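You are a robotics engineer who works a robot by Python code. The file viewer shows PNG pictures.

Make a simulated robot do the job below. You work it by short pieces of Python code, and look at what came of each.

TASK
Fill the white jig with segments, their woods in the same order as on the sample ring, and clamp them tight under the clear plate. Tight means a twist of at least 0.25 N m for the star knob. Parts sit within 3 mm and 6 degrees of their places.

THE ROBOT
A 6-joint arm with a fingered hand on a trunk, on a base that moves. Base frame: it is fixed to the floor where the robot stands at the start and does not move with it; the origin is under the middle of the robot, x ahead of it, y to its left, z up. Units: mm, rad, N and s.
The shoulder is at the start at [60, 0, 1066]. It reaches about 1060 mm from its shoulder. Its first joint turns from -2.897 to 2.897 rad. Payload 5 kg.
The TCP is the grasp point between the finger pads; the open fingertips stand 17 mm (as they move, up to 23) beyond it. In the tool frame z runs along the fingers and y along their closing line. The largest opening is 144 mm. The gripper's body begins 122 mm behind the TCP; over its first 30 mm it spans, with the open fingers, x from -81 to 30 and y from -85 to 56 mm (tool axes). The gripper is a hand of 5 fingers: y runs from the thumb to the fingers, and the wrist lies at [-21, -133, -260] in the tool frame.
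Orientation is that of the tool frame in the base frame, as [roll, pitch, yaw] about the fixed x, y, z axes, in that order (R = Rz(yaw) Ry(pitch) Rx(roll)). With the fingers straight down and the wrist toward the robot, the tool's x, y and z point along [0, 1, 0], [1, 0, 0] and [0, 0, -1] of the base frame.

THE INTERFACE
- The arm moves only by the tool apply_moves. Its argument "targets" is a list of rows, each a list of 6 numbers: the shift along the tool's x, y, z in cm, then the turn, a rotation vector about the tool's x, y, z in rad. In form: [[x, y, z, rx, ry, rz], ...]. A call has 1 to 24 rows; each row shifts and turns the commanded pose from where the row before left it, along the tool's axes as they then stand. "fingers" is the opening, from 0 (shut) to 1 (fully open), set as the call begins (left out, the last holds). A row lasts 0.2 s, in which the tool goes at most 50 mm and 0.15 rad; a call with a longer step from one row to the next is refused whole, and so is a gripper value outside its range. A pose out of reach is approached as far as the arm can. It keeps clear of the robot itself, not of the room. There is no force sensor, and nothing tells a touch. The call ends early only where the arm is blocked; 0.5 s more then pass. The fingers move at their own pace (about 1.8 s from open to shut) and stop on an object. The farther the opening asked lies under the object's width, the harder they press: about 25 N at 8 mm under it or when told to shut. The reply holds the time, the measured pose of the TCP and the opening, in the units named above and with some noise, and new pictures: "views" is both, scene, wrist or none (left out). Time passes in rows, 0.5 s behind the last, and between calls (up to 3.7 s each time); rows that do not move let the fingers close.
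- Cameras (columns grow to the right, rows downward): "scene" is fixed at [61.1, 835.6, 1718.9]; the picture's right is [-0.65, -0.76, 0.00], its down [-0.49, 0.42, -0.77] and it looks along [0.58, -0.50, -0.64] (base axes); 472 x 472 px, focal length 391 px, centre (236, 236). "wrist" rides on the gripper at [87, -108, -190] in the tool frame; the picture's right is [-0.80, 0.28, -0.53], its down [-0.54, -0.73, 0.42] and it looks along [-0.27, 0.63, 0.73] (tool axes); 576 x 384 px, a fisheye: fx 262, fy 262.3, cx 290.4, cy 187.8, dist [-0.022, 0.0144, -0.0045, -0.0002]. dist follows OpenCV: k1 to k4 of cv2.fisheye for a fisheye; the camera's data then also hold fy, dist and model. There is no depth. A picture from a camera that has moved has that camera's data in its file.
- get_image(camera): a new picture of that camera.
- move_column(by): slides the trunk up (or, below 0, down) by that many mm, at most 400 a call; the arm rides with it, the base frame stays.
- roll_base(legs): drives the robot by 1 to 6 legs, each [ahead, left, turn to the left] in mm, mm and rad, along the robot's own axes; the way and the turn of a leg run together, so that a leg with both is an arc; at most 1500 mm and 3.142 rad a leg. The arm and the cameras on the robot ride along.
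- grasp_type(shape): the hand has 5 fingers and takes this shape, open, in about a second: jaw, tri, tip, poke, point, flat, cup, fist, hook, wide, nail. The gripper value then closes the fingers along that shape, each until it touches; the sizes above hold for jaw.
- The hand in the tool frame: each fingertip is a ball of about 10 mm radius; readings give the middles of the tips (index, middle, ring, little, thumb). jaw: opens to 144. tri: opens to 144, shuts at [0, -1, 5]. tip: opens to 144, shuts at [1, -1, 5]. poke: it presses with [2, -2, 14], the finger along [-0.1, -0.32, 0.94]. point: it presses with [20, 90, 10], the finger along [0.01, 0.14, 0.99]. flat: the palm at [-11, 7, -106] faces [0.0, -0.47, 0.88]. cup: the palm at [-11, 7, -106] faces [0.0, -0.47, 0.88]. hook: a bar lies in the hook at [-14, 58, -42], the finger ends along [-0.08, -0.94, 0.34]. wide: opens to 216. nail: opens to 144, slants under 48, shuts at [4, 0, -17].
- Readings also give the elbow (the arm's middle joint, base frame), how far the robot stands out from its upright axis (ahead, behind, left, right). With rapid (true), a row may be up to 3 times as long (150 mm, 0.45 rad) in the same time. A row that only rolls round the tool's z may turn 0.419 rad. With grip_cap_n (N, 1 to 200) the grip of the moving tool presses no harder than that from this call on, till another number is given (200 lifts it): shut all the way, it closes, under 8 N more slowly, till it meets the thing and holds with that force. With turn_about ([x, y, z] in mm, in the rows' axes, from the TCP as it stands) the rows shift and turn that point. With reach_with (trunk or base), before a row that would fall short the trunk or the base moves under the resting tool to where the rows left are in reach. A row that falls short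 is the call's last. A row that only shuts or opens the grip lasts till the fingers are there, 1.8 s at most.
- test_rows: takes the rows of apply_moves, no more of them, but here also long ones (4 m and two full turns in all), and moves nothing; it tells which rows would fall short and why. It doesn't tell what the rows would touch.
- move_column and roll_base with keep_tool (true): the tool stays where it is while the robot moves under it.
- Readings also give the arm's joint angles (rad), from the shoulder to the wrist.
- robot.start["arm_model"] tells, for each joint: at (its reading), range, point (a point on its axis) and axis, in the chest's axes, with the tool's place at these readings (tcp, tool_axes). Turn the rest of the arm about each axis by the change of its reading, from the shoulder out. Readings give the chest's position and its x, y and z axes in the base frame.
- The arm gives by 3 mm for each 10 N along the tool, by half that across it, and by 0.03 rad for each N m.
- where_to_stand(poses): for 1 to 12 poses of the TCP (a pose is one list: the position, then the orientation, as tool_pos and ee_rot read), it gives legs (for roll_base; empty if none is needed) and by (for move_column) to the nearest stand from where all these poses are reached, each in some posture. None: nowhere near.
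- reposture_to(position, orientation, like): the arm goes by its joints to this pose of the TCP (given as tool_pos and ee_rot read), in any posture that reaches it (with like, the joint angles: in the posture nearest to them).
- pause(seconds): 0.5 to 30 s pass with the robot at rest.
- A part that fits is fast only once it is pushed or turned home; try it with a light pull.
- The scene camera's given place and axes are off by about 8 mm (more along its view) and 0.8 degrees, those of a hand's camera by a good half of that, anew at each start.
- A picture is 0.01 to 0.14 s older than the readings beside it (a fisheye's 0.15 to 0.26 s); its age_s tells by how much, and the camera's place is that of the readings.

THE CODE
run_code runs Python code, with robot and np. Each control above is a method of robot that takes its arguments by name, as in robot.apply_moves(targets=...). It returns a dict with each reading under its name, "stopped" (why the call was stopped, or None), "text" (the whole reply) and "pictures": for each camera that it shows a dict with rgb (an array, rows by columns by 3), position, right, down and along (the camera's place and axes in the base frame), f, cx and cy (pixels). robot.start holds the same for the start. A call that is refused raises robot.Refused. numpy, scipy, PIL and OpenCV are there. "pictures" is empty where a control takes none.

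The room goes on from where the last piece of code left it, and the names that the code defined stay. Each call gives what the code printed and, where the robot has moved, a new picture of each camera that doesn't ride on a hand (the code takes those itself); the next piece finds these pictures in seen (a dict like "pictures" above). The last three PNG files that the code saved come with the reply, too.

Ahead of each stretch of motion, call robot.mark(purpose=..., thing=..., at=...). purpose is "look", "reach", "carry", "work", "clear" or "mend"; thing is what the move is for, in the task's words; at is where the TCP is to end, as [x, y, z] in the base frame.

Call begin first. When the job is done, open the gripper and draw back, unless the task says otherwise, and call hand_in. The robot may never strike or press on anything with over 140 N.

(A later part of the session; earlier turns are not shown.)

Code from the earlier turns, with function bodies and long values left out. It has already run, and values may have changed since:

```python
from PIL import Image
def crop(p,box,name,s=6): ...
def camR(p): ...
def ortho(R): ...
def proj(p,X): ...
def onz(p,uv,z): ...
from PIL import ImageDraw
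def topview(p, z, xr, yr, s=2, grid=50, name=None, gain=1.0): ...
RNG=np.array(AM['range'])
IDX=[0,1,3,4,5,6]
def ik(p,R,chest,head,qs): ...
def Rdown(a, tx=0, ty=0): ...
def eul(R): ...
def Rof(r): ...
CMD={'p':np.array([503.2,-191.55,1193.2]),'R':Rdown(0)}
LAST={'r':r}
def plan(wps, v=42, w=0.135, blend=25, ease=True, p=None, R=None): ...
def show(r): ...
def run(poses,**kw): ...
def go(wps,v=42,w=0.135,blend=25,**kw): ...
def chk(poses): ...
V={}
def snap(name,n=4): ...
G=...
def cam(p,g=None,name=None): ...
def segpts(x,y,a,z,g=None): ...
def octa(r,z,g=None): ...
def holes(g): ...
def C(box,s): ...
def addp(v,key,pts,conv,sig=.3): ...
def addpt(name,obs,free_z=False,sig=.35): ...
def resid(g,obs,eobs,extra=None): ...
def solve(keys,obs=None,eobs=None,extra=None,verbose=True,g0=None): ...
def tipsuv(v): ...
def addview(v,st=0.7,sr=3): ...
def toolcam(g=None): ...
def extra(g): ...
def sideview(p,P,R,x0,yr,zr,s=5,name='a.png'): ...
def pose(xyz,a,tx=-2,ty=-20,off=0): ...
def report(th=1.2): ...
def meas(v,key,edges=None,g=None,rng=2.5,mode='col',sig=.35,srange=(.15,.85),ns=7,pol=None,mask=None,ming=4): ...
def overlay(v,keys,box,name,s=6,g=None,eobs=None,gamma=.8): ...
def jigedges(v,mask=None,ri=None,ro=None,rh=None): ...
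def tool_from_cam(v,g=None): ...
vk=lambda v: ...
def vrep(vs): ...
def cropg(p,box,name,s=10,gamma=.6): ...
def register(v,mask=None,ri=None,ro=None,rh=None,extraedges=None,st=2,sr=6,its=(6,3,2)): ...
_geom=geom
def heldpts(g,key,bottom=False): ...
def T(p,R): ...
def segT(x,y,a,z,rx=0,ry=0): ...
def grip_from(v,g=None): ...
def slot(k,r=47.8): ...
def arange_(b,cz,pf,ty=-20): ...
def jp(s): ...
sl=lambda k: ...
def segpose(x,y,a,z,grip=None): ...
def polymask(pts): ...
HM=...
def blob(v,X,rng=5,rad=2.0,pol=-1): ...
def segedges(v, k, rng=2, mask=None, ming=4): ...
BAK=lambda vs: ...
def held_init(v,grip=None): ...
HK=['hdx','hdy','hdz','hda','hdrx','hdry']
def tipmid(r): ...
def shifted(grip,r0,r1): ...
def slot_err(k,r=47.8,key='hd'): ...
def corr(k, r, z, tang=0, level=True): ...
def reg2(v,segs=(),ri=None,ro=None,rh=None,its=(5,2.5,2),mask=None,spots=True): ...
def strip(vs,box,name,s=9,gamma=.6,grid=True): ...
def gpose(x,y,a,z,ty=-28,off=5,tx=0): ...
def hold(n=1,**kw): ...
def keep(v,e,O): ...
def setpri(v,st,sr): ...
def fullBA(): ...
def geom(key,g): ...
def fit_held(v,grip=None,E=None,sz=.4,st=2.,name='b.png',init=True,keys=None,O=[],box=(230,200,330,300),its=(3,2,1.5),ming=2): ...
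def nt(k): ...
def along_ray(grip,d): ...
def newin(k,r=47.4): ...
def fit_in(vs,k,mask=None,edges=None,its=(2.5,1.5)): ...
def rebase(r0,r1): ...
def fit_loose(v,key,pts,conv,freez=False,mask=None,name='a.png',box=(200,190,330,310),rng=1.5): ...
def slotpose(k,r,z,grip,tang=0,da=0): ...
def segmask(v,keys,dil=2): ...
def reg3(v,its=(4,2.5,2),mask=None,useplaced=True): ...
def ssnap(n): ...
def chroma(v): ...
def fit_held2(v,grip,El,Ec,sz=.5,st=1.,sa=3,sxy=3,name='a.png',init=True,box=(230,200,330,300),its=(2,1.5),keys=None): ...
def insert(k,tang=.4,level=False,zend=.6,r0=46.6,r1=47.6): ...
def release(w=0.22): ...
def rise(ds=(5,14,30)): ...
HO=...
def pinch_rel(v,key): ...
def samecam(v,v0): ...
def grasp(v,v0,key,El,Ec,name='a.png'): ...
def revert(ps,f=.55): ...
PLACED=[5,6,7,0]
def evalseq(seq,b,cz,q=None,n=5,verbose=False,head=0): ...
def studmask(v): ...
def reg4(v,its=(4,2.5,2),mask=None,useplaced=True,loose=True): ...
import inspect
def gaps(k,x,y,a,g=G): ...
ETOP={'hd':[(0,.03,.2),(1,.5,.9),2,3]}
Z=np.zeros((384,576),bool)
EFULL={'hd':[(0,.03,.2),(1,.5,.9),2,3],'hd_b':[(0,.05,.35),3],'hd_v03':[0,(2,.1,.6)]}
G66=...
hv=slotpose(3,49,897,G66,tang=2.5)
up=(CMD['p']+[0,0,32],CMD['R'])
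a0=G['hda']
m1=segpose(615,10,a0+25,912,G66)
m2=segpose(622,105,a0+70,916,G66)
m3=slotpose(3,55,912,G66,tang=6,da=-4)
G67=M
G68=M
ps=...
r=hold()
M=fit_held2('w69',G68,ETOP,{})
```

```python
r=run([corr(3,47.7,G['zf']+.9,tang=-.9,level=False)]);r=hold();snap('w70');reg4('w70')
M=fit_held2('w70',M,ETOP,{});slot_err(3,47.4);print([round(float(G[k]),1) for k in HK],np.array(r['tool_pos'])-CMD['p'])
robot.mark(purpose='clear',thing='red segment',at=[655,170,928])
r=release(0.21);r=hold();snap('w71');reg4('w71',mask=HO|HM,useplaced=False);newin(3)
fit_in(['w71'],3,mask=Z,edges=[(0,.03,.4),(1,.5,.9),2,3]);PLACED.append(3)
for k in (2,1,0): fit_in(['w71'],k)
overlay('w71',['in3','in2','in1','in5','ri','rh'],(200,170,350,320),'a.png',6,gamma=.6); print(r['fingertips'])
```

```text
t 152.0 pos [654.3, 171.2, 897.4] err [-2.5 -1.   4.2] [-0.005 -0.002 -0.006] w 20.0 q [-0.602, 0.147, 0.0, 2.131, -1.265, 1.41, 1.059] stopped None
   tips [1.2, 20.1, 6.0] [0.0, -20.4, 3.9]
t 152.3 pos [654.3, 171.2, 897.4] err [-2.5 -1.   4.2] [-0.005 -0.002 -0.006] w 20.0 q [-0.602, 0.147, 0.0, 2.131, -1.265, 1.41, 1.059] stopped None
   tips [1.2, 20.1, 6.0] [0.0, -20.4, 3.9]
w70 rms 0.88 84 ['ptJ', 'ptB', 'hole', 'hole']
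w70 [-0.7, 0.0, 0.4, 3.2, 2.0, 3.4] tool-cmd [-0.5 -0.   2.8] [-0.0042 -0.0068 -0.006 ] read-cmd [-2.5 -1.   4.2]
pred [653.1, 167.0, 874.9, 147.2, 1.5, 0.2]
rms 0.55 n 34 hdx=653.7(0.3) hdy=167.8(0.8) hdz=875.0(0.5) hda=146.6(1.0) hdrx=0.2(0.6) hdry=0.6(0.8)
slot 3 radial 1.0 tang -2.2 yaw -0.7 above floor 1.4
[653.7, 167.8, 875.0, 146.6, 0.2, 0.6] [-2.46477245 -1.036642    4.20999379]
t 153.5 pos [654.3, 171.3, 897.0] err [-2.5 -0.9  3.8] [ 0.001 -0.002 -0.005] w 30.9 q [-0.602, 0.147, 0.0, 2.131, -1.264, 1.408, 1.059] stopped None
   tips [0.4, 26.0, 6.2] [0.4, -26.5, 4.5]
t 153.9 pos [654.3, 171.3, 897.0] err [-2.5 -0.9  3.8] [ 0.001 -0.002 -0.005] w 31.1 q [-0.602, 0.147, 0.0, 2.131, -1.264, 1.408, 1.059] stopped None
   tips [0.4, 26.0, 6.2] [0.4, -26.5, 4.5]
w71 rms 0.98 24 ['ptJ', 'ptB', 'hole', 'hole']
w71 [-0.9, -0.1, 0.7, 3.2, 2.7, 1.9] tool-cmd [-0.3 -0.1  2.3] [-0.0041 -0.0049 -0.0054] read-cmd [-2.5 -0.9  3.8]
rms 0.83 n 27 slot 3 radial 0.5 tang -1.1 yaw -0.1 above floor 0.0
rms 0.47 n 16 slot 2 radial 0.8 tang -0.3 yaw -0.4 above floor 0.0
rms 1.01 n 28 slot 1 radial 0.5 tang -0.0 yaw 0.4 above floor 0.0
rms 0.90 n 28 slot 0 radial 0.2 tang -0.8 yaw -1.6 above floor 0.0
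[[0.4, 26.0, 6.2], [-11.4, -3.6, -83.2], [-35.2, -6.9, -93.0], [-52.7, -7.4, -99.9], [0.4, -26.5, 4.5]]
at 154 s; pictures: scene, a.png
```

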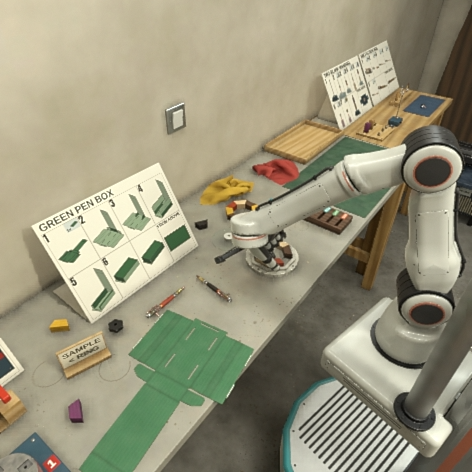

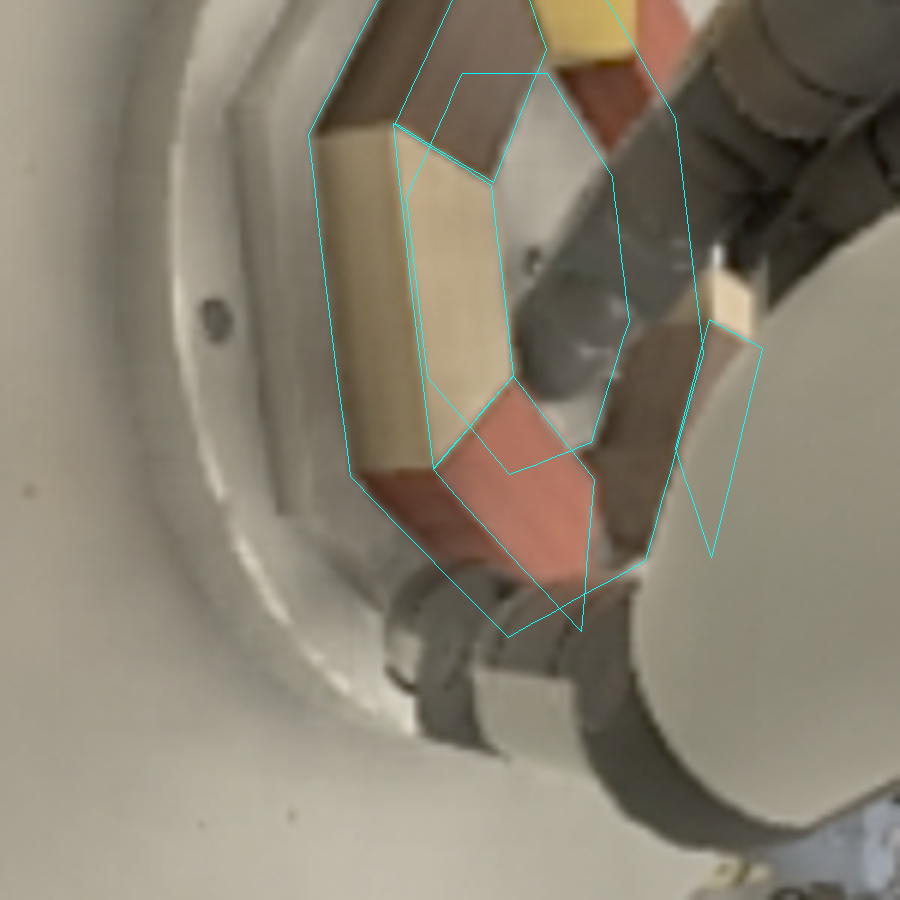

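```python
ssnap('s71');crop(V['s71'],(0,150,210,400),'a.png',5)
sc=cam(V['s71'],G,'s71')
topview(sc,G['zt'],(600,1100),(250,1000),s=1.6,name='b.png')
print([k for k in G if 'yel' in k or 'knob' in k.lower() or k.startswith('pt')])
print({k:round(float(G[k]),1) for k in G if 'yel' in k or k.startswith('pt')})
print(list(V))
```

```text
['yellow1x', 'yellow1y', 'yellow1a', 'ptAx', 'ptAy', 'ptBx', 'ptBy', 'ptCx', 'ptCy', 'ptDx', 'ptDy', 'ptEx', 'ptEy', 'ptFx', 'ptFy', 'ptGx', 'ptGy', 'ptHubx', 'ptHuby', 'ptHubz', 'ptPenx', 'ptPeny', 'ptPenz', 'ptRedTx', 'ptRedTy', 'ptRedTz', 'ptTealx', 'ptTealy', 'ptTealz', 'ptCrx', 'ptCry', 'ptCrz', 'ptMatx', 'ptMaty', 'ptMatz', 'ptJx', 'ptJy', 'ptKx', 'ptKy', 'ptLx', 'ptLy']
{'yellow1x': 560.1, 'yellow1y': 241.4, 'yellow1a': 15.7, 'ptAx': 609.3, 'ptAy': 61.8, 'ptBx': 778.2, 'ptBy': 282.7, 'ptCx': 761.3, 'ptCy': -15.5, 'ptDx': 822.0, 'ptDy': 417.1, 'ptEx': 852.5, 'ptEy': 323.8, 'ptFx': 1040.9, 'ptFy': 197.6, 'ptGx': 848.0, 'ptGy': -222.0, 'ptHubx': 853.5, 'ptHuby': 186.1, 'ptHubz': 881.6, 'ptPenx': 782.0, 'ptPeny': 373.3, 'ptPenz': 866.0, 'ptRedTx': 826.0, 'ptRedTy': -0.6, 'ptRedTz': 866.7, 'ptTealx': 910.1, 'ptTealy': -78.8, 'ptTealz': 866.4, 'ptCrx': 1159.7, 'ptCry': -141.3, 'ptCrz': 877.3, 'ptMatx': 982.7, 'ptMaty': -201.7, 'ptMatz': 857.0, 'ptJx': 600.1, 'ptJy': 183.1, 'ptKx': 650.6, 'ptKy': 52.9, 'ptLx': 806.4, 'ptLy': 103.1}
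['w0', 'w1', 's0', 'w2', 'w3', 'w4', 'w5', 'w6', 'w7', 'w8', 'w9', 'w10', 'w11', 's4', 'w12', 'w13', 'w14', 'w15', 'w16', 'w17', 'w18', 'w19', 'w20', 'w21', 'w22', 'w23', 'w24', 'w25', 'w26', 's26', 'w27', 'w26c', 'w27c', 'w28', 'w28c', 'w29', 's29', 'w30', 'w31', 'w31c', 'w32', 'w32c', 'w33', 'w33c', 'w34', 'w34c', 'w35', 'w35c', 'w36', 's36', 'w37', 'w38', 'w38c', 'w39', 'w39c', 'w40', 'w40c', 'w41', 'w41c', 'w42', 'w42c', 'w43', 'w43c', 'w44', 'w44c', 'w45', 'w46', 'w47', 'w48', 'w48c', 'w49', 'w50', 'w50c', 'w51', 'w51c', 'w52', 'w52c', 'w53', 'w54', 'w55', 'w56', 'w56c', 's56', 'w57', 'w57c', 'w58', 'w58c', 'w59', 'w59c', 'w60', 'w60c', 'w61', 'w62', 'w63', 'w64', 'w65', 's65', 'w66', 'w66c', 'w67', 'w67c', 'w68', 'w68c', 'w69', 'w69c', 'w70', 'w70c', 'w71', 's71']
at 154 s; pictures: a.png, b.png
```

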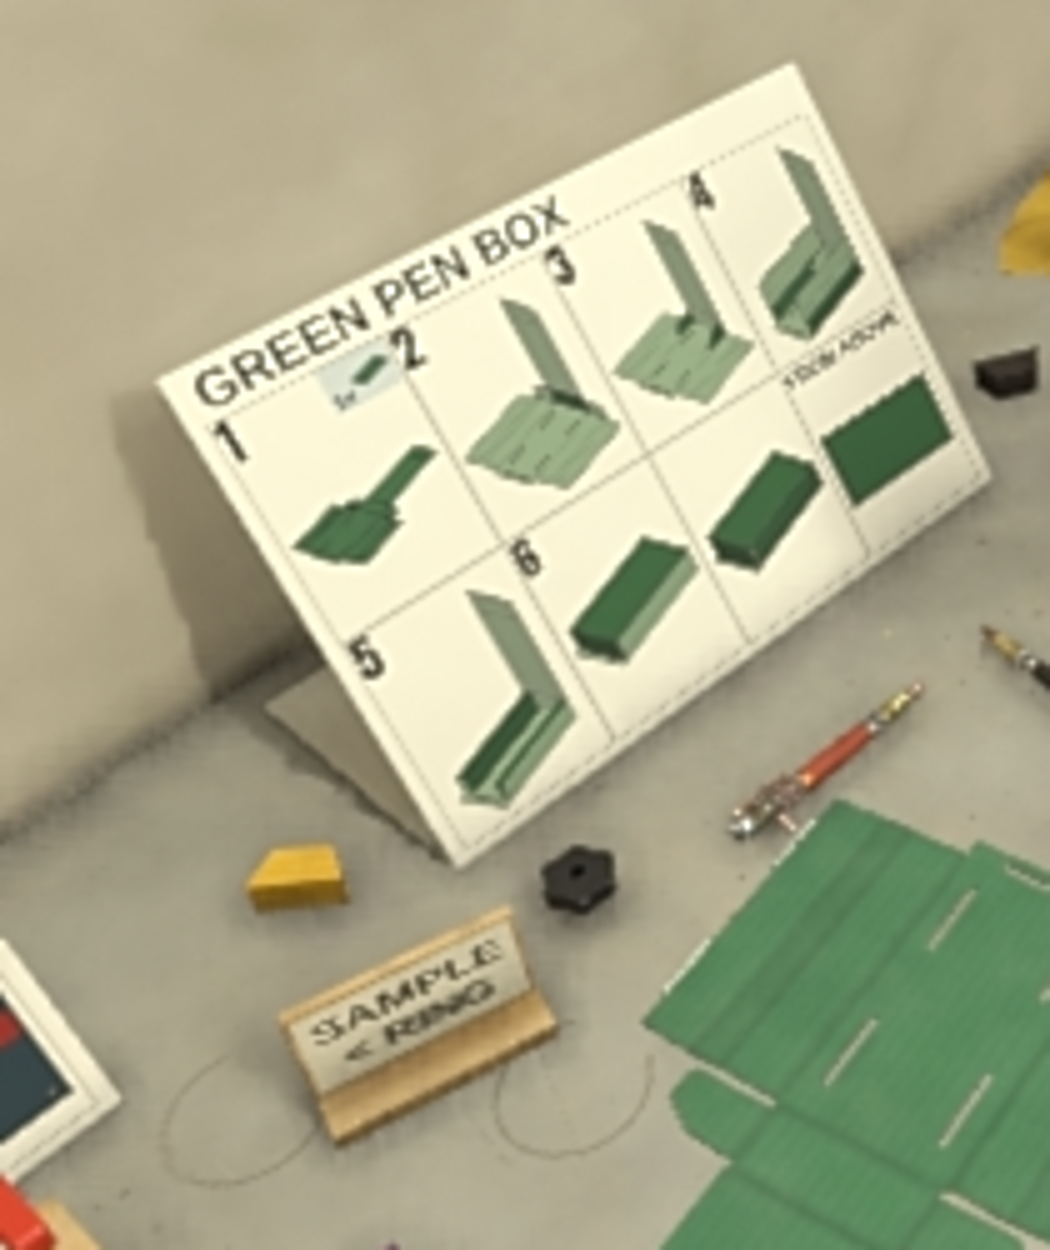

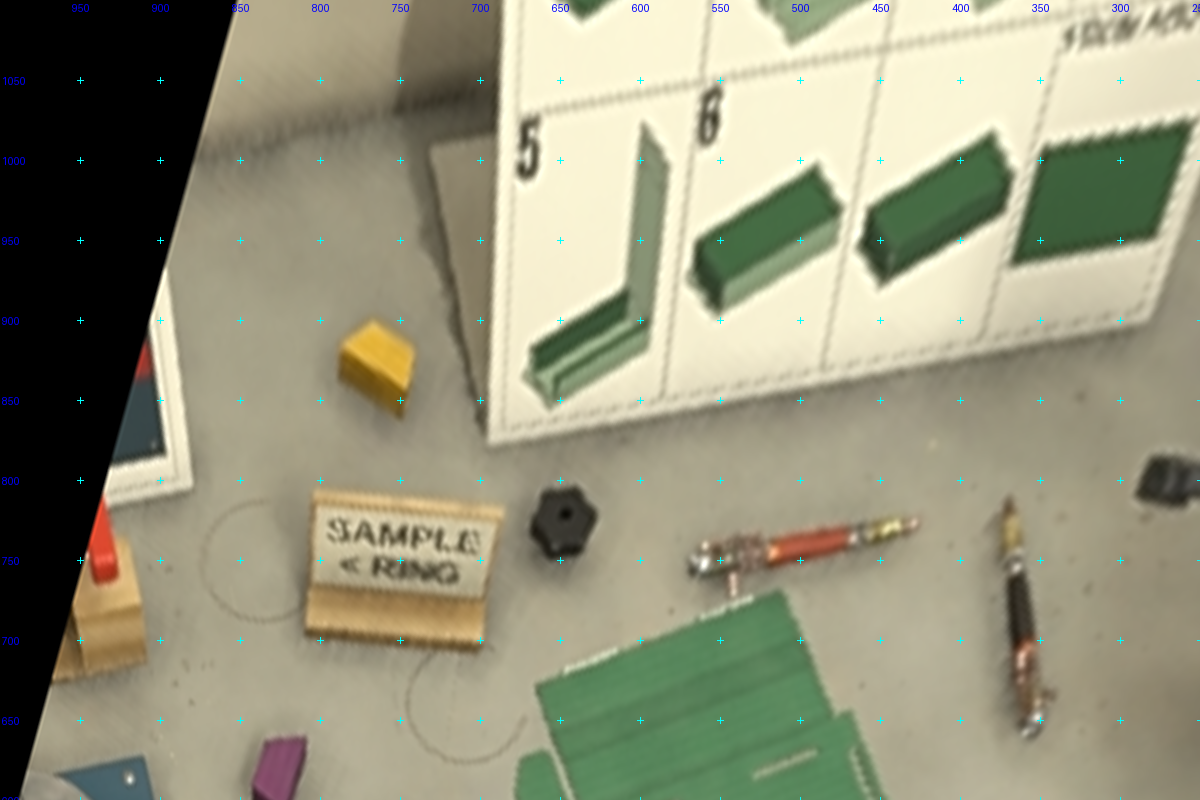

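```python
cv=C((0,150,210,400),5)
zt=G['zt']
def ray(p,uv):
    a=onz(p,uv,0.);o=p['position'];d=a-o;return o,d/np.linalg.norm(d)
def onplane(p,uv,P0,n):
    o,d=ray(p,uv);return o+d*((P0-o)@n/(d@n))
BL=onz(sc,np.array(cv(460,868)),zt+1);BR=onz(sc,np.array(cv(993,478)),zt+1);FB=onz(sc,np.array(cv(266,710)),zt+2)
u=(BR-BL)/np.linalg.norm(BR-BL);print(BL,BR,FB,np.degrees(np.arctan2(u[1],u[0])),np.linalg.norm(BR-BL))
TL=onplane(sc,np.array(cv(156,381)),BL,u);TR=onplane(sc,np.array(cv(795,62)),BR,u);print(TL,TR,np.linalg.norm(TL-BL),np.degrees(np.arcsin((TL-BL)[2]/np.linalg.norm(TL-BL))),np.degrees(np.arcsin((TR-BR)[2]/np.linalg.norm(TR-BR))))
B2=onz(sc,np.array(cv(120,1102)),zt+1);B2b=onz(sc,np.array(cv(5,1185)),zt+1);u2=(B2-B2b)/np.linalg.norm(B2-B2b);print(B2,B2b,np.degrees(np.arctan2(u2[1],u2[0])))
for uu in (u,u2):
    T2=onplane(sc,np.array(cv(2,938)),B2,uu);print(T2,np.degrees(np.arcsin((T2-B2)[2]/np.linalg.norm(T2-B2))))
# which earlier wrist views see the second card?
for v in V:
    if v[0]=='w' and not v.endswith('c'):
        try: p=cam(V[v],G,v)
        except Exception: continue
        X=B2+[60,60,120];d=X-p['position'];ang=np.degrees(np.arccos(d@p['along']/np.linalg.norm(d)));uv=proj(p,X)
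        if ang<65 and 0<uv[0]<576 and 0<uv[1]<384: print(v,uv.round(),round(np.linalg.norm(d)))
```

```text
Traceback (most recent call last):
  File "code113", line 4, in ray
    a=onz(p,uv,0.);o=p['position'];d=a-o;return o,d/np.linalg.norm(d)
  File "code3", line 22, in onz
    d=ray(p,uv); return p['position']+d*(z-p['position'][2])/d[2]
  File "code113", line 4, in ray
    a=onz(p,uv,0.);o=p['position'];d=a-o;return o,d/np.linalg.norm(d)
  File "code3", line 22, in onz
    d=ray(p,uv); return p['position']+d*(z-p['position'][2])/d[2]
RecursionError: maximum recursion depth exceeded
at 154 s; pictures: none, as the robot has not moved
```

```python
def ray(p,uv):
    u,v=uv
    if p.get('model')=='fisheye':
        x=(u-p['cx'])/p['f']; y=(v-p['cy'])/p['fy']; td=np.hypot(x,y); t=td; k=p['dist']
        for i in range(20): t=td/(1+k[0]*t**2+k[1]*t**4+k[2]*t**6+k[3]*t**8)
        d=np.array([x/td*np.sin(t),y/td*np.sin(t),np.cos(t)])
    else:
        d=np.array([(u-p['cx'])/p['f'],(v-p['cy'])/p['f'],1]); d/=np.linalg.norm(d)
    return ortho(camR(p))@d
def onplane(p,uv,P0,n):
    o,d=p['position'],ray(p,uv);return o+d*((P0-o)@n/(d@n))
BL=onz(sc,np.array(cv(460,868)),zt+1);BR=onz(sc,np.array(cv(993,478)),zt+1);FB=onz(sc,np.array(cv(266,710)),zt+2)
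u1=(BR-BL)/np.linalg.norm(BR-BL);print(BL,BR,FB,np.degrees(np.arctan2(u1[1],u1[0])),np.linalg.norm(BR-BL))
TL=onplane(sc,np.array(cv(156,381)),BL,u1);TR=onplane(sc,np.array(cv(795,62)),BR,u1);print(TL,TR,np.linalg.norm(TL-BL),np.degrees(np.arcsin((TL-BL)[2]/np.linalg.norm(TL-BL))),np.degrees(np.arcsin((TR-BR)[2]/np.linalg.norm(TR-BR))))
B2=onz(sc,np.array(cv(120,1102)),zt+1);B2b=onz(sc,np.array(cv(5,1185)),zt+1);u2=(B2-B2b)/np.linalg.norm(B2-B2b);print(B2,B2b,np.degrees(np.arctan2(u2[1],u2[0])))
for uu in (u1,u2):
    T2=onplane(sc,np.array(cv(2,938)),B2,uu);print(T2,np.degrees(np.arcsin((T2-B2)[2]/np.linalg.norm(T2-B2))))
for v in V:
    if v[0]=='w' and not v.endswith('c'):
        try: p=cam(V[v],G,v)
        except Exception: continue
        X=B2+[60,60,120];d=X-p['position'];ang=np.degrees(np.arccos(d@p['along']/np.linalg.norm(d)));uv=proj(p,X)
        if ang<65 and 0<uv[0]<576 and 0<uv[1]<384: print(v,uv.round(),round(np.linalg.norm(d)))
```

```text
[820.85290267 694.32666688 860.07486931] [897.59060669 282.74240934 860.07486931] [1001.56563965  732.00599626  861.07486931] -79.43876652414549 418.67681601180215
[ 971.13966688  722.34683776 1118.46810822] [1043.80059733  310.0024874  1120.46020061] 300.23042381963 59.38961513021052 60.26541870762799
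[793.80948203 880.68320625 860.07486931] [783.8269328  935.85427462 860.07486931] -79.74397149896798
[843.3482118  889.91943994 947.09102355] 59.924205651937875
[845.92129667 890.11221988 944.56416003] 57.92046964807082
w12 [384.  42.] 986
w13 [386.  42.] 986
w14 [386.  42.] 987
w26 [381. 107.] 1047
w27 [390. 105.] 1041
w28 [393. 109.] 1044
at 154 s; pictures: none, as the robot has not moved
```

```python
d1=np.array([np.cos(np.radians(10.5)),np.sin(np.radians(10.5)),0]);sl=d1*.5+[0,0,.866]
card1=[BL,BR,TR,TL];card2=[B2,B2-u1*420,B2-u1*420+sl*300,B2+sl*300]
overlay('w27',[card1,card2],(300,40,480,200),'a.png',6,gamma=.8)
overlay('w12',[card1,card2],(300,0,480,160),'b.png',6,gamma=.8)
```

```text
at 154 s; pictures: a.png, b.png
```

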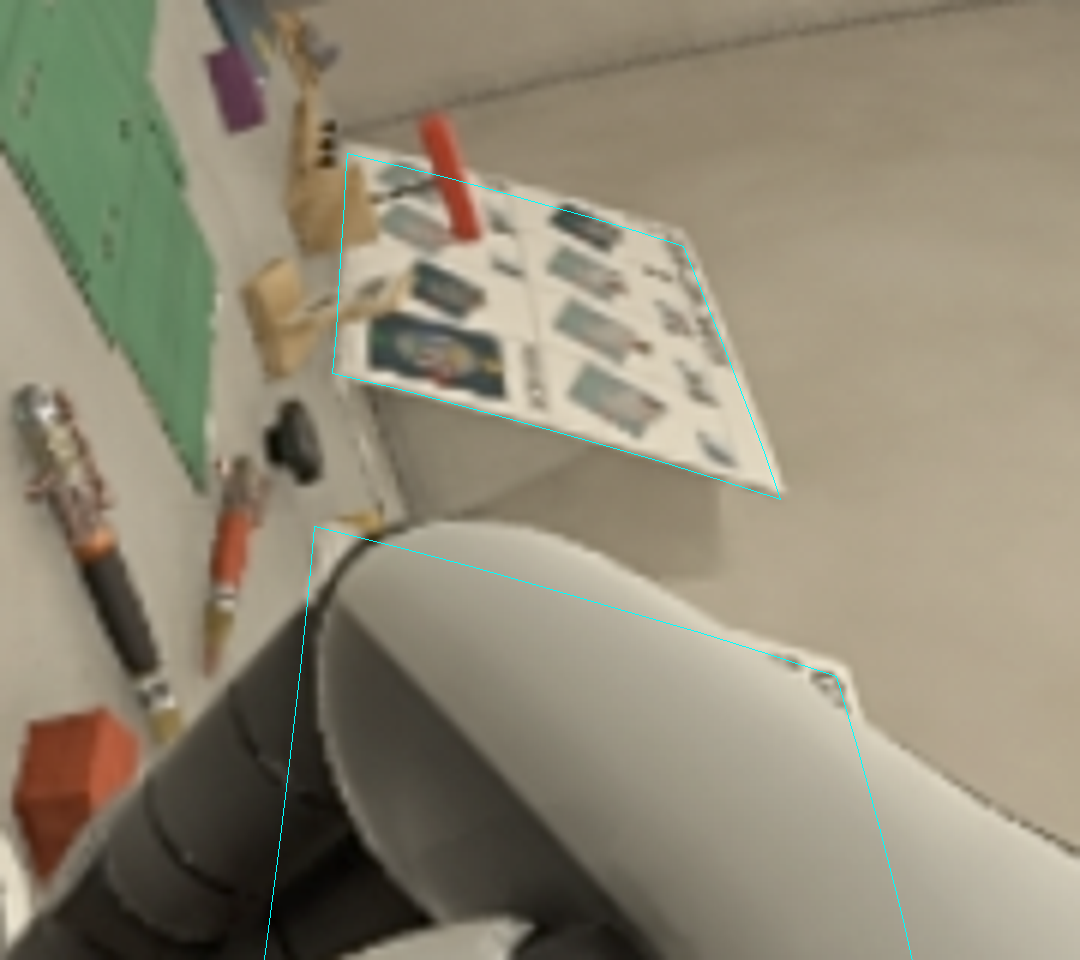

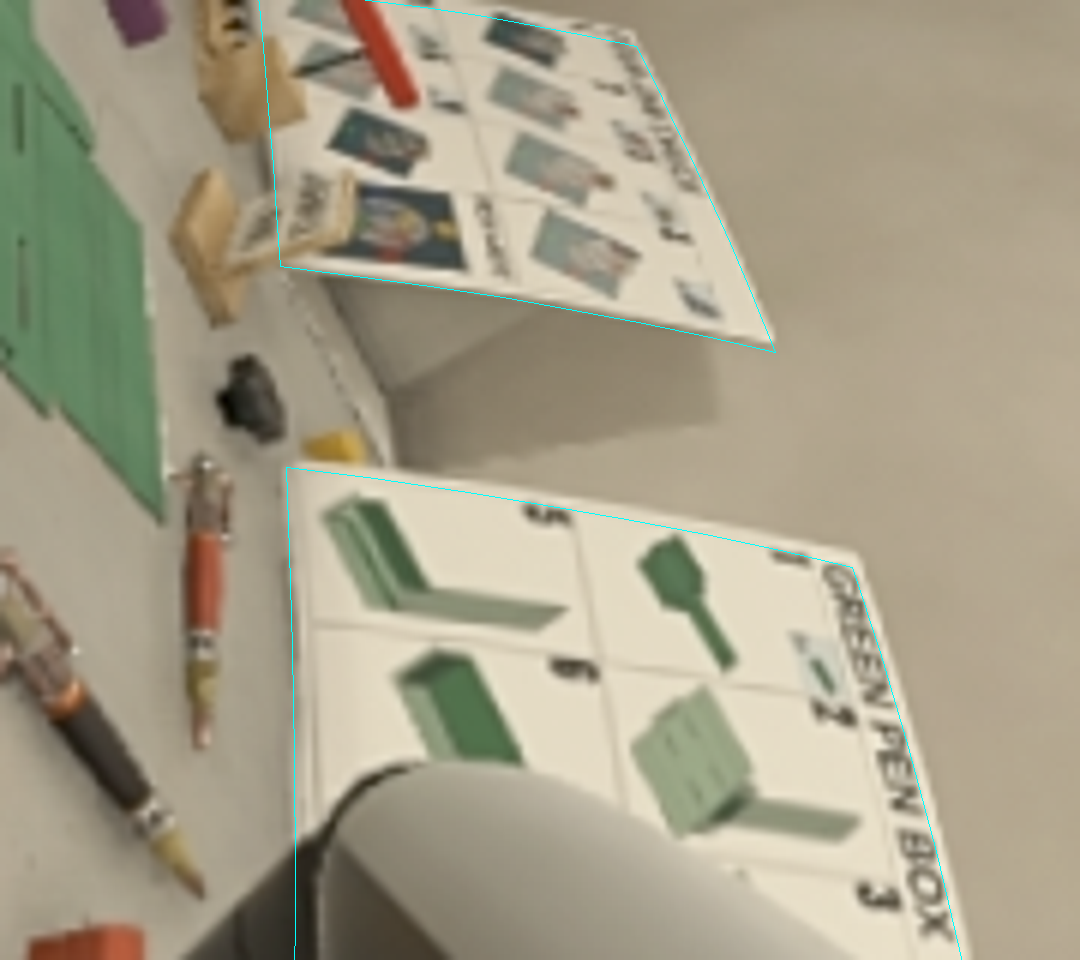

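```python
HS=[([0,31,6],11),([4,50,-15],11),([8,60,-42],12),([10,55,-75],13),([12,42,-110],17),([-14,42,-110],17),([-38,38,-114],17),([-63,30,-120],18),
([-12,-5,-76],11),([-36,-8,-86],11),([-52,-11,-94],11),([-14,25,-65],13),([-38,22,-72],13),([-60,14,-84],13),([-68,5,-90],12),
([0,-34,4],11),([0,-50,-20],13),([2,-62,-50],17),([4,-62,-85],27),([0,-50,-125],33),([-30,-10,-140],45),([-45,-30,-155],38),([-21,-65,-180],42),([-21,-100,-220],45),([-21,-133,-260],55),
([87,-108,-190],18),([91,-117,-201],22),([60,-110,-205],12)]
def drawhand(sv,P,R,name,box,s=6):
    p=cam(V[sv],G,sv);im=Image.fromarray(V[sv]['rgb']).crop(box);im=im.resize((im.width*s,im.height*s),Image.BICUBIC);d=ImageDraw.Draw(im)
    for c,r_ in HS:
        X=P+R@np.array(c,float);uv=proj(p,X);rr=r_*p['f']/((X-p['position'])@p['along'])*s;u_,v_=(uv[0]-box[0]+.5)*s,(uv[1]-box[1]+.5)*s
        d.ellipse((u_-rr,v_-rr,u_+rr,v_+rr),outline=(0,255,255))
    im.save(name)
drawhand('s71',*tool_from_cam('w71'),'a.png',(200,180,320,290),8)
drawhand('s65',*tool_from_cam('w65'),'b.png',(260,135,370,260),8)
drawhand('s56',*tool_from_cam('w55'),'c.png',(170,185,290,290),8)
```

```text
at 154 s; pictures: a.png, b.png, c.png
```

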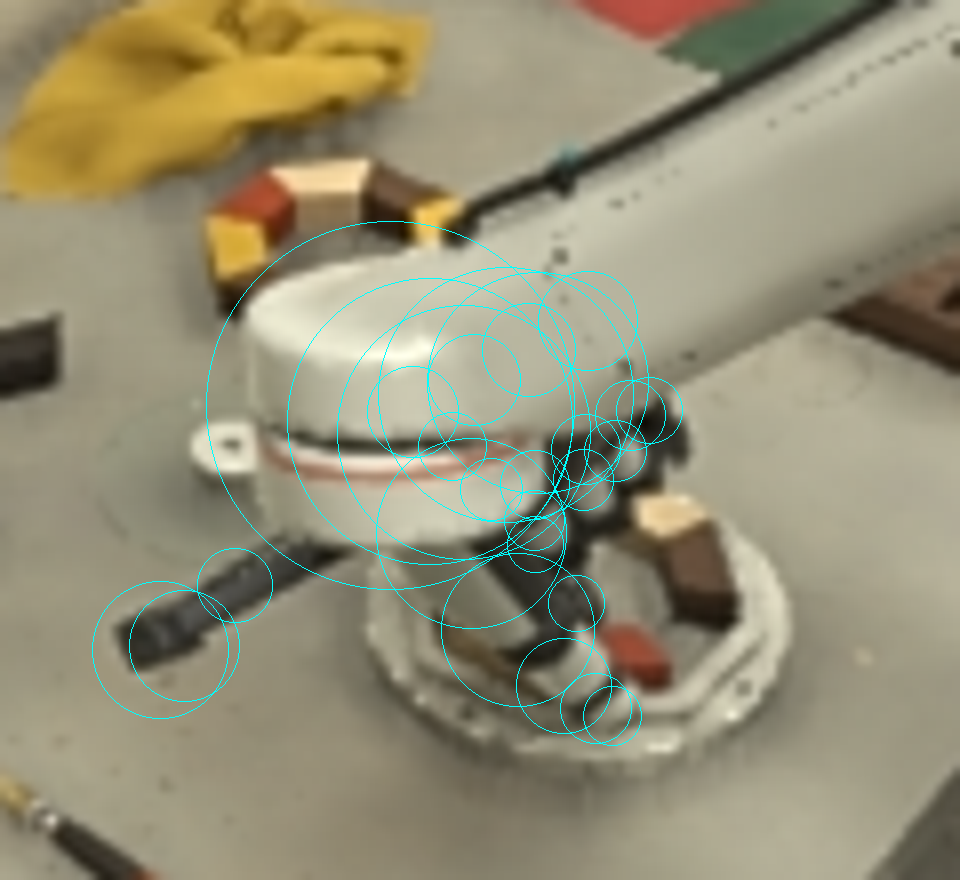

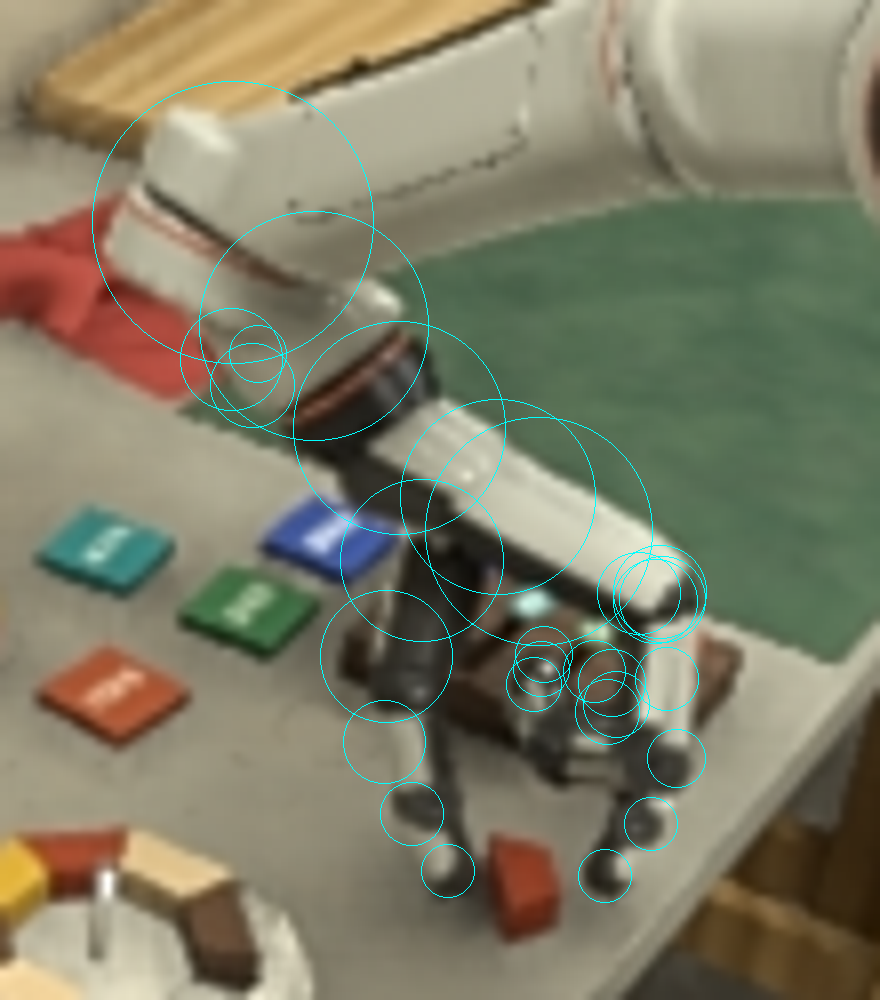

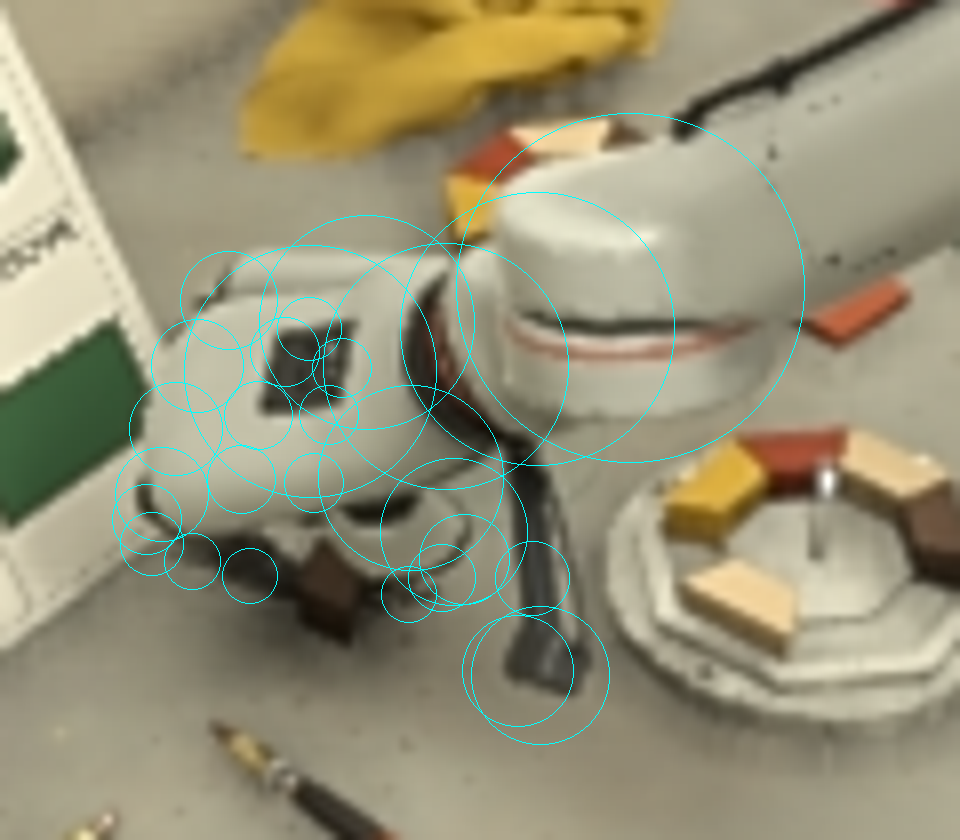

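```python
G.update(yellow2x=856.,yellow2y=762.,yellow2a=146.)
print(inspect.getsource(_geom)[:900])
for rg in (2.5,1.5,1.2):
    e=segedges('s71','yellow2',rg,None,ming=2.5);solve(['yellow2x','yellow2y','yellow2a'],[],e,verbose=rg<1.3)
overlay('s71',['yellow2','yellow2_b'],(40,308,80,342),'a.png',22,eobs=e)
crop(V['s71'],(95,308,135,342),'b.png',22)
```

```text
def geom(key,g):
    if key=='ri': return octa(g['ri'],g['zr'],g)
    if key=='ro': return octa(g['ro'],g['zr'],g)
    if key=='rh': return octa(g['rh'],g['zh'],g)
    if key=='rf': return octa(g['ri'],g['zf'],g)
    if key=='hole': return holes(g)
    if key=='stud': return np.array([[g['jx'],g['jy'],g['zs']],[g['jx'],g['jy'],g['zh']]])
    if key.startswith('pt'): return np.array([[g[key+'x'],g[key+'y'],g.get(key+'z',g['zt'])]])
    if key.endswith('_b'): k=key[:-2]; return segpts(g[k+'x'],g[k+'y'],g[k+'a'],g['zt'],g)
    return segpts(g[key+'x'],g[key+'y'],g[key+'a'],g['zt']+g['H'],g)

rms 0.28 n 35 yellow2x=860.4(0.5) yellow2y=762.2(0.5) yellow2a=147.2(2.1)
at 154 s; pictures: a.png, b.png
```

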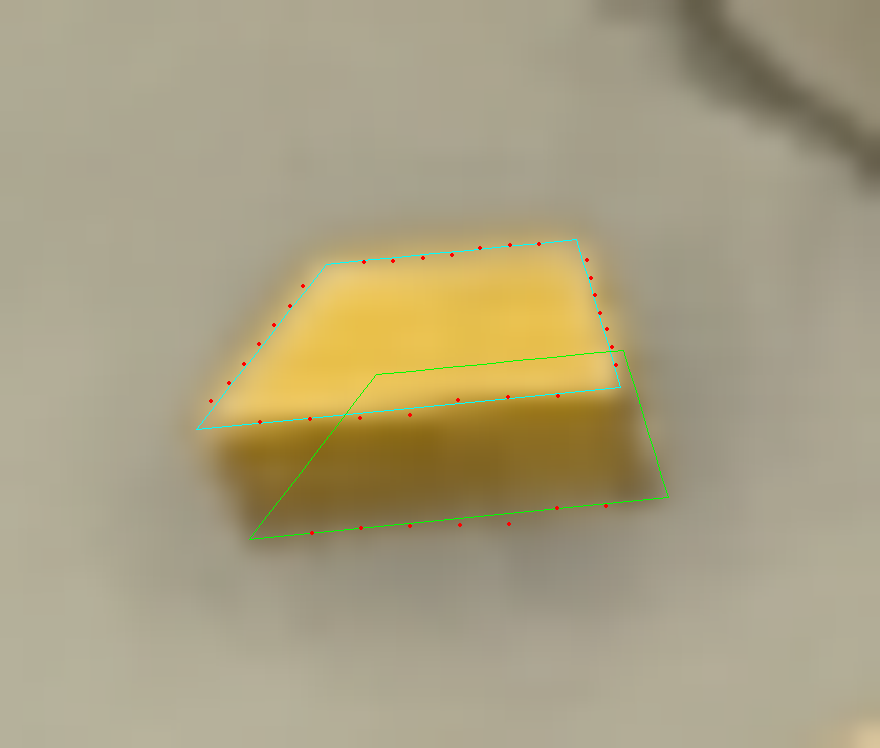

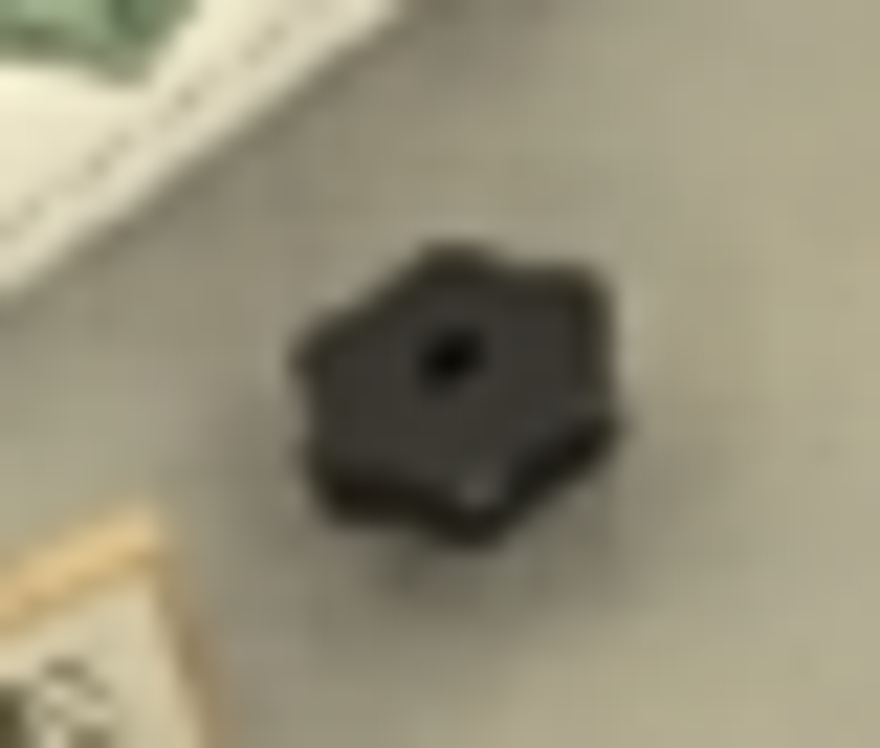

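```python
def rectdist(X,P0,e1,l1,e2,l2):
    d=X-P0;a=np.clip(d@e1,0,l1);b=np.clip(d@e2,0,l2);return np.linalg.norm(d-a*e1-b*e2)
sgA=np.array([722,808,zt]);sgd=np.array([-.09,-1,0]);sgd/=np.linalg.norm(sgd)
OBST={'card1':(BL+[0,3,0],u1,420,sl,300),'card2':(B2,-u1,420,sl,300),'sign':(sgA,sgd,112,np.array([.35,0,.94]),62),'thandle':(np.array([700,900,zt]),np.array([0,1,0.]),90,np.array([0,0,1.]),130)}
def clear(P,R,hs=HS):
    out={}
    for k,o in OBST.items():
        ds=[rectdist(P+R@np.array(c,float),*o)-r_ for c,r_ in hs];i=int(np.argmin(ds));out[k]=(round(float(ds[i])),i)
    return out
ay=G['yellow2a']-180
for tx,ty in((0,-28),(-3,-28),(3,-28),(0,-30),(-5,-28)):
    for dz in (0,25,60,120): print(tx,ty,dz,clear(*pose([G['yellow2x'],G['yellow2y'],zt+16.5+dz],ay,tx,ty,5)))
print(RNG,IDX)
```

```text
0 -28 0 {'card1': (25, 7), 'card2': (-18, 25), 'sign': (67, 17), 'thandle': (114, 23)}
0 -28 25 {'card1': (29, 7), 'card2': (-5, 25), 'sign': (71, 16), 'thandle': (123, 18)}
0 -28 60 {'card1': (35, 6), 'card2': (12, 25), 'sign': (80, 16), 'thandle': (125, 18)}
0 -28 120 {'card1': (25, 1), 'card2': (42, 25), 'sign': (111, 15), 'thandle': (141, 17)}
-3 -28 0 {'card1': (31, 7), 'card2': (-17, 25), 'sign': (65, 17), 'thandle': (103, 24)}
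-3 -28 25 {'card1': (36, 7), 'card2': (-4, 25), 'sign': (70, 17), 'thandle': (119, 18)}
-3 -28 60 {'card1': (36, 0), 'card2': (13, 25), 'sign': (79, 16), 'thandle': (120, 18)}
-3 -28 120 {'card1': (25, 1), 'card2': (43, 25), 'sign': (110, 15), 'thandle': (137, 17)}
3 -28 0 {'card1': (19, 7), 'card2': (-19, 26), 'sign': (69, 17), 'thandle': (124, 23)}
3 -28 25 {'card1': (22, 7), 'card2': (-7, 25), 'sign': (73, 16), 'thandle': (127, 18)}
3 -28 60 {'card1': (30, 6), 'card2': (10, 25), 'sign': (83, 16), 'thandle': (129, 18)}
3 -28 120 {'card1': (25, 1), 'card2': (40, 25), 'sign': (113, 15), 'thandle': (144, 17)}
0 -30 0 {'card1': (27, 7), 'card2': (-21, 26), 'sign': (68, 17), 'thandle': (115, 23)}
0 -30 25 {'card1': (31, 7), 'card2': (-11, 25), 'sign': (72, 16), 'thandle': (123, 18)}
0 -30 60 {'card1': (37, 0), 'card2': (6, 25), 'sign': (81, 16), 'thandle': (125, 18)}
0 -30 120 {'card1': (26, 1), 'card2': (36, 25), 'sign': (111, 15), 'thandle': (140, 17)}
-5 -28 0 {'card1': (35, 7), 'card2': (-16, 25), 'sign': (64, 17), 'thandle': (94, 24)}
-5 -28 25 {'card1': (39, 12), 'card2': (-3, 25), 'sign': (68, 17), 'thandle': (112, 23)}
-5 -28 60 {'card1': (36, 0), 'card2': (14, 25), 'sign': (77, 16), 'thandle': (117, 18)}
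-5 -28 120 {'card1': (26, 1), 'card2': (44, 25), 'sign': (109, 15), 'thandle': (135, 17)}
[[-2.86234  2.86234]
 [-1.46608  2.05949]
 [ 0.       0.     ]
 [ 0.03491  2.56563]
 [-2.86234  2.86234]
 [-2.86234  2.86234]
 [-3.00197  3.00197]] [0, 1, 3, 4, 5, 6]
at 154 s; pictures: none, as the robot has not moved
```

```python
IDXL=np.array([[0.5,25,6],[4,45,-15],[8,56,-42],[10,54,-75]],float)
def studclear(ty,off,dl,tx=0):
    x,y,a=slot(4,47.4);a-=180
    P,R=pose([x,y,G['zf']+16.5],a+dl,tx,ty,0);P=P+Rdown(a)[:,0]*off
    best=99
    for i in range(3):
        for s in np.linspace(0,1,12):
            X=P+R@(IDXL[i]*(1-s)+IDXL[i+1]*s);d=X-[G['jx'],G['jy'],min(X[2],G['zs'])];best=min(best,np.linalg.norm(d)-14)
    tip=P+R@np.array([.5,19,6]);n3,_=nt(3);d=tip-[G['jx'],G['jy'],0]
    return round(best,1),round(35.6-d@n3-10,1)
def ypose(ty,off,dl,dz=0,tx=0):
    P,R=pose([G['yellow2x'],G['yellow2y'],zt+16.5+dz],ay+dl,tx,ty,0);return P+Rdown(ay)[:,0]*off,R
print('ref',studclear(-28,5,0),'bad',studclear(-20,0,0))
for ty,off,dl in((-28,5,0),(-20,8,0),(-18,8,0),(-22,4,8),(-20,4,8),(-18,4,8),(-22,3,12),(-20,3,12),(-18,3,12),(-16,3,12),(-20,2,16),(-16,2,16)):
    c=clear(*ypose(ty,off,dl));print(ty,off,dl,'stud,neighbour',studclear(ty,off,dl),c['card1'],c['card2'],c['sign'])
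```

```text
ref (np.float64(1.9), np.float64(2.6)) bad (np.float64(-3.9), np.float64(6.0))
-28 5 0 stud,neighbour (np.float64(1.9), np.float64(2.6)) (25, 7) (-18, 25) (67, 17)
-20 8 0 stud,neighbour (np.float64(3.2), np.float64(0.3)) (17, 7) (3, 25) (65, 17)
-18 8 0 stud,neighbour (np.float64(2.8), np.float64(0.3)) (16, 7) (9, 25) (64, 17)
-22 4 8 stud,neighbour (np.float64(5.2), np.float64(1.1)) (18, 7) (22, 25) (56, 17)
-20 4 8 stud,neighbour (np.float64(5.0), np.float64(1.1)) (15, 7) (28, 25) (55, 17)
-18 4 8 stud,neighbour (np.float64(4.6), np.float64(1.1)) (13, 7) (33, 25) (55, 17)
-22 3 12 stud,neighbour (np.float64(6.9), np.float64(0.7)) (18, 7) (34, 25) (52, 17)
-20 3 12 stud,neighbour (np.float64(6.6), np.float64(0.7)) (15, 7) (39, 25) (52, 17)
-18 3 12 stud,neighbour (np.float64(6.3), np.float64(0.7)) (13, 7) (44, 25) (51, 17)
-16 3 12 stud,neighbour (np.float64(6.0), np.float64(0.6)) (11, 7) (49, 25) (51, 17)
-20 2 16 stud,neighbour (np.float64(8.2), np.float64(0.2)) (15, 7) (49, 19) (49, 17)
-16 2 16 stud,neighbour (np.float64(7.7), np.float64(0.2)) (10, 7) (58, 19) (48, 17)
at 154 s; pictures: none, as the robot has not moved
```

```python
def marg(q): return min(np.minimum(q-RNG[:,0],RNG[:,1]-q)[IDX].min(),q[3]-.35)
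def yawrange(b,cz,head=0,z=938,q0=None,tx=0,verbose=False):
    ch=np.r_[b,cz];q0=np.array([-.6,.12,0,2.1,-1.26,1.45,1.]) if q0 is None else q0
    P=np.array([G['jx'],G['jy'],z]);a0=-40
    qa,e=ik(*pose(P,a0,tx,0),ch,head,q0);out=[]
    if e>1: return None
    for sgn in(1,-1):
        q=qa;a=a0
        while abs(a-a0)<400:
            q2,e=ik(*pose(P,a+sgn*10,tx,0),ch,head,q)
            if e>1 or marg(q2)<.06 or np.abs(q2-q).max()>.5: break
            if verbose: print(a+sgn*10,q2.round(2))
            q=q2;a+=sgn*10
        out.append(a)
    return out
import time;t0=time.time()
seq=[('k3',[654,170,930],-32.7,0,-28),('y2',[860,762,876],-26,-1.5,-21),('k4',[647,130,890],19.3,-1.5,-21),('plate',[853,186,876],0,0,0),('pl2',[693,140,912],0,0,0),('knob',[765,652,878],10,0,0),('kn2',[693,140,945],10,0,0)]
q0=np.array(LAST['r']['joint angles'])
for b in((120,420),(105,480),(95,520),(110,450)):
    for cz in (900,960,1028):
        print(b,cz,evalseq(seq,np.array(b),cz,q=q0,n=4),yawrange(np.array(b),cz))
print(time.time()-t0)
```

```text
(120, 420) 900 (-1, 'y2') [80, -70]
(120, 420) 960 (0.1, 'y2', 0.66) [90, -60]
(120, 420) 1028 (0.0, 'k4', 0.46) [110, -50]
(105, 480) 900 (0.15, 'y2', 0.83) [70, -70]
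(105, 480) 960 (0.19, 'k4', 0.66) [80, -70]
(105, 480) 1028 (0.09, 'k4', 0.46) [90, -60]
(95, 520) 900 (0.22, 'y2', 0.85) [60, -80]
(95, 520) 960 (0.26, 'k4', 0.68) [70, -70]
(95, 520) 1028 (0.17, 'k4', 0.49) [80, -60]
(110, 450) 900 (-1, 'y2') [80, -70]
(110, 450) 960 (0.15, 'k4', 0.66) [90, -60]
(110, 450) 1028 (0.05, 'k4', 0.45) [100, -50]
10.320605278015137
at 154 s; pictures: none, as the robot has not moved
```

```python
print(yawrange(np.array([100,500]),960,verbose=True))
for b in((186,87),(147,242),(130,330),(100,240),(60,140),(190,0)):
    print(b,[yawrange(np.array(b),cz) for cz in (850,900,960,1028,1100)])
print(robot.start['arm_model'])
```

```text
-30 [-0.55  0.57  0.    2.03 -1.38  0.89  1.72]
-20 [-0.51  0.59  0.    1.99 -1.19  0.95  1.36]
-10 [-0.47  0.63  0.    1.94 -1.08  1.06  1.06]
0 [-0.44  0.68  0.    1.88 -1.03  1.2   0.8 ]
10 [-0.42  0.74  0.    1.8  -1.02  1.35  0.57]
20 [-0.41  0.8   0.    1.71 -1.05  1.51  0.37]
30 [-0.4   0.87  0.    1.6  -1.11  1.68  0.18]
40 [-0.4   0.95  0.    1.48 -1.19  1.86 -0.01]
50 [-0.41  1.04  0.    1.34 -1.29  2.05 -0.2 ]
60 [-0.42  1.13  0.    1.19 -1.41  2.26 -0.4 ]
70 [-0.44  1.24  0.    1.   -1.59  2.51 -0.64]
-50 [-0.64  0.56  0.    2.04 -1.84  0.93  2.42]
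-60 [-0.69  0.58  0.    2.02 -2.03  1.03  2.7 ]
-70 [-0.73  0.6   0.    1.98 -2.17  1.16  2.9 ]
[70, -70]
(186, 87) [[130, -40], None, None, None, None]
(147, 242) [[100, -60], [120, -50], [140, -40], None, None]
(130, 330) [[90, -70], [100, -60], [120, -50], [-30, -40], None]
(100, 240) [[100, -60], [110, -50], [120, -40], None, None]
(60, 140) [[100, -50], [110, -40], None, None, None]
(190, 0) [None, None, None, None, None]
{'at': [0.60388, -0.20822, 0.0, 1.79001, 0.06877, 1.22505, -1.0554], 'range': [[-2.86234, 2.86234], [-1.46608, 2.05949], [0.0, 0.0], [0.03491, 2.56563], [-2.86234, 2.86234], [-2.86234, 2.86234], [-3.00197, 3.00197]], 'point': [[59.7, 0.0, -171.4], [59.6, 0.0, 0.3], [41.5, 12.5, 104.1], [30.8, 19.8, 354.4], [139.2, -55.0, 392.2], [368.8, -213.4, 389.1], [411.0, -213.4, 333.3]], 'axis': [[0.0004, 0.0, -1.0], [0.5678, 0.8231, 0.0002], [0.0, 0.0, 0.0], [0.5678, 0.8231, 0.0002], [0.8231, -0.5678, -0.0108], [0.9028, 0.4267, 0.0543], [0.6022, -0.0001, -0.7984]], 'slides': [False, False, False, False, False, False, False], 'tcp': [502.3, -192.1, 129.0], 'tool_axes': [[0.0001, 1.0, -0.0001], [1.0, -0.0001, 0.0004], [0.0004, -0.0001, -1.0]]}
at 154 s; pictures: none, as the robot has not moved
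```

```python
def yawrange(b,cz,head=0,z=938,tx=0,verbose=False,a0=50,q0=None):
    ch=np.r_[b,cz];q0=np.array([-.2,.6,0,1.6,-1.2,1.6,0.3]) if q0 is None else q0
    P=np.array([G['jx'],G['jy'],z])
    qa,e=ik(*pose(P,a0,tx,0),ch,head,q0);out=[];Q={a0:qa}
    if e>1: return None
    for sgn in(1,-1):
        q=qa;a=a0
        while abs(a-a0)<400:
            q2,e=ik(*pose(P,a+sgn*10,tx,0),ch,head,q)
            if e>1 or marg(q2)<.06 or np.abs(q2-q).max()>.5: break
            q=q2;a+=sgn*10;Q[a]=q
        out.append(a)
    qs=np.array([Q[k] for k in sorted(Q)])
    if verbose:
        for k in sorted(Q): print(k,Q[k].round(2))
    return out,round(float(np.abs(np.diff(qs,axis=0)).max()),2)
for b in((186,87),(147,242),(130,330),(190,180),(160,300)):
    print(b,[yawrange(np.array(b),cz) for cz in (960,1028,1100,1170)])
```

```text
(186, 87) [([300, 40], 0.24), ([300, 50], 0.19), None, None]
(147, 242) [([140, -40], 0.42), ([300, 20], 0.22), ([290, 30], 0.16), ([280, 40], 0.14)]
(130, 330) [([120, -50], 0.4), ([290, -20], 0.49), ([300, 0], 0.25), ([290, 10], 0.15)]
(190, 180) [([290, 30], 0.23), ([280, 50], 0.17), ([270, 50], 0.14), None]
(160, 300) [([130, -50], 0.41), ([290, 10], 0.24), ([280, 20], 0.16), ([280, 30], 0.14)]
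at 154 s; pictures: none, as the robot has not moved
```

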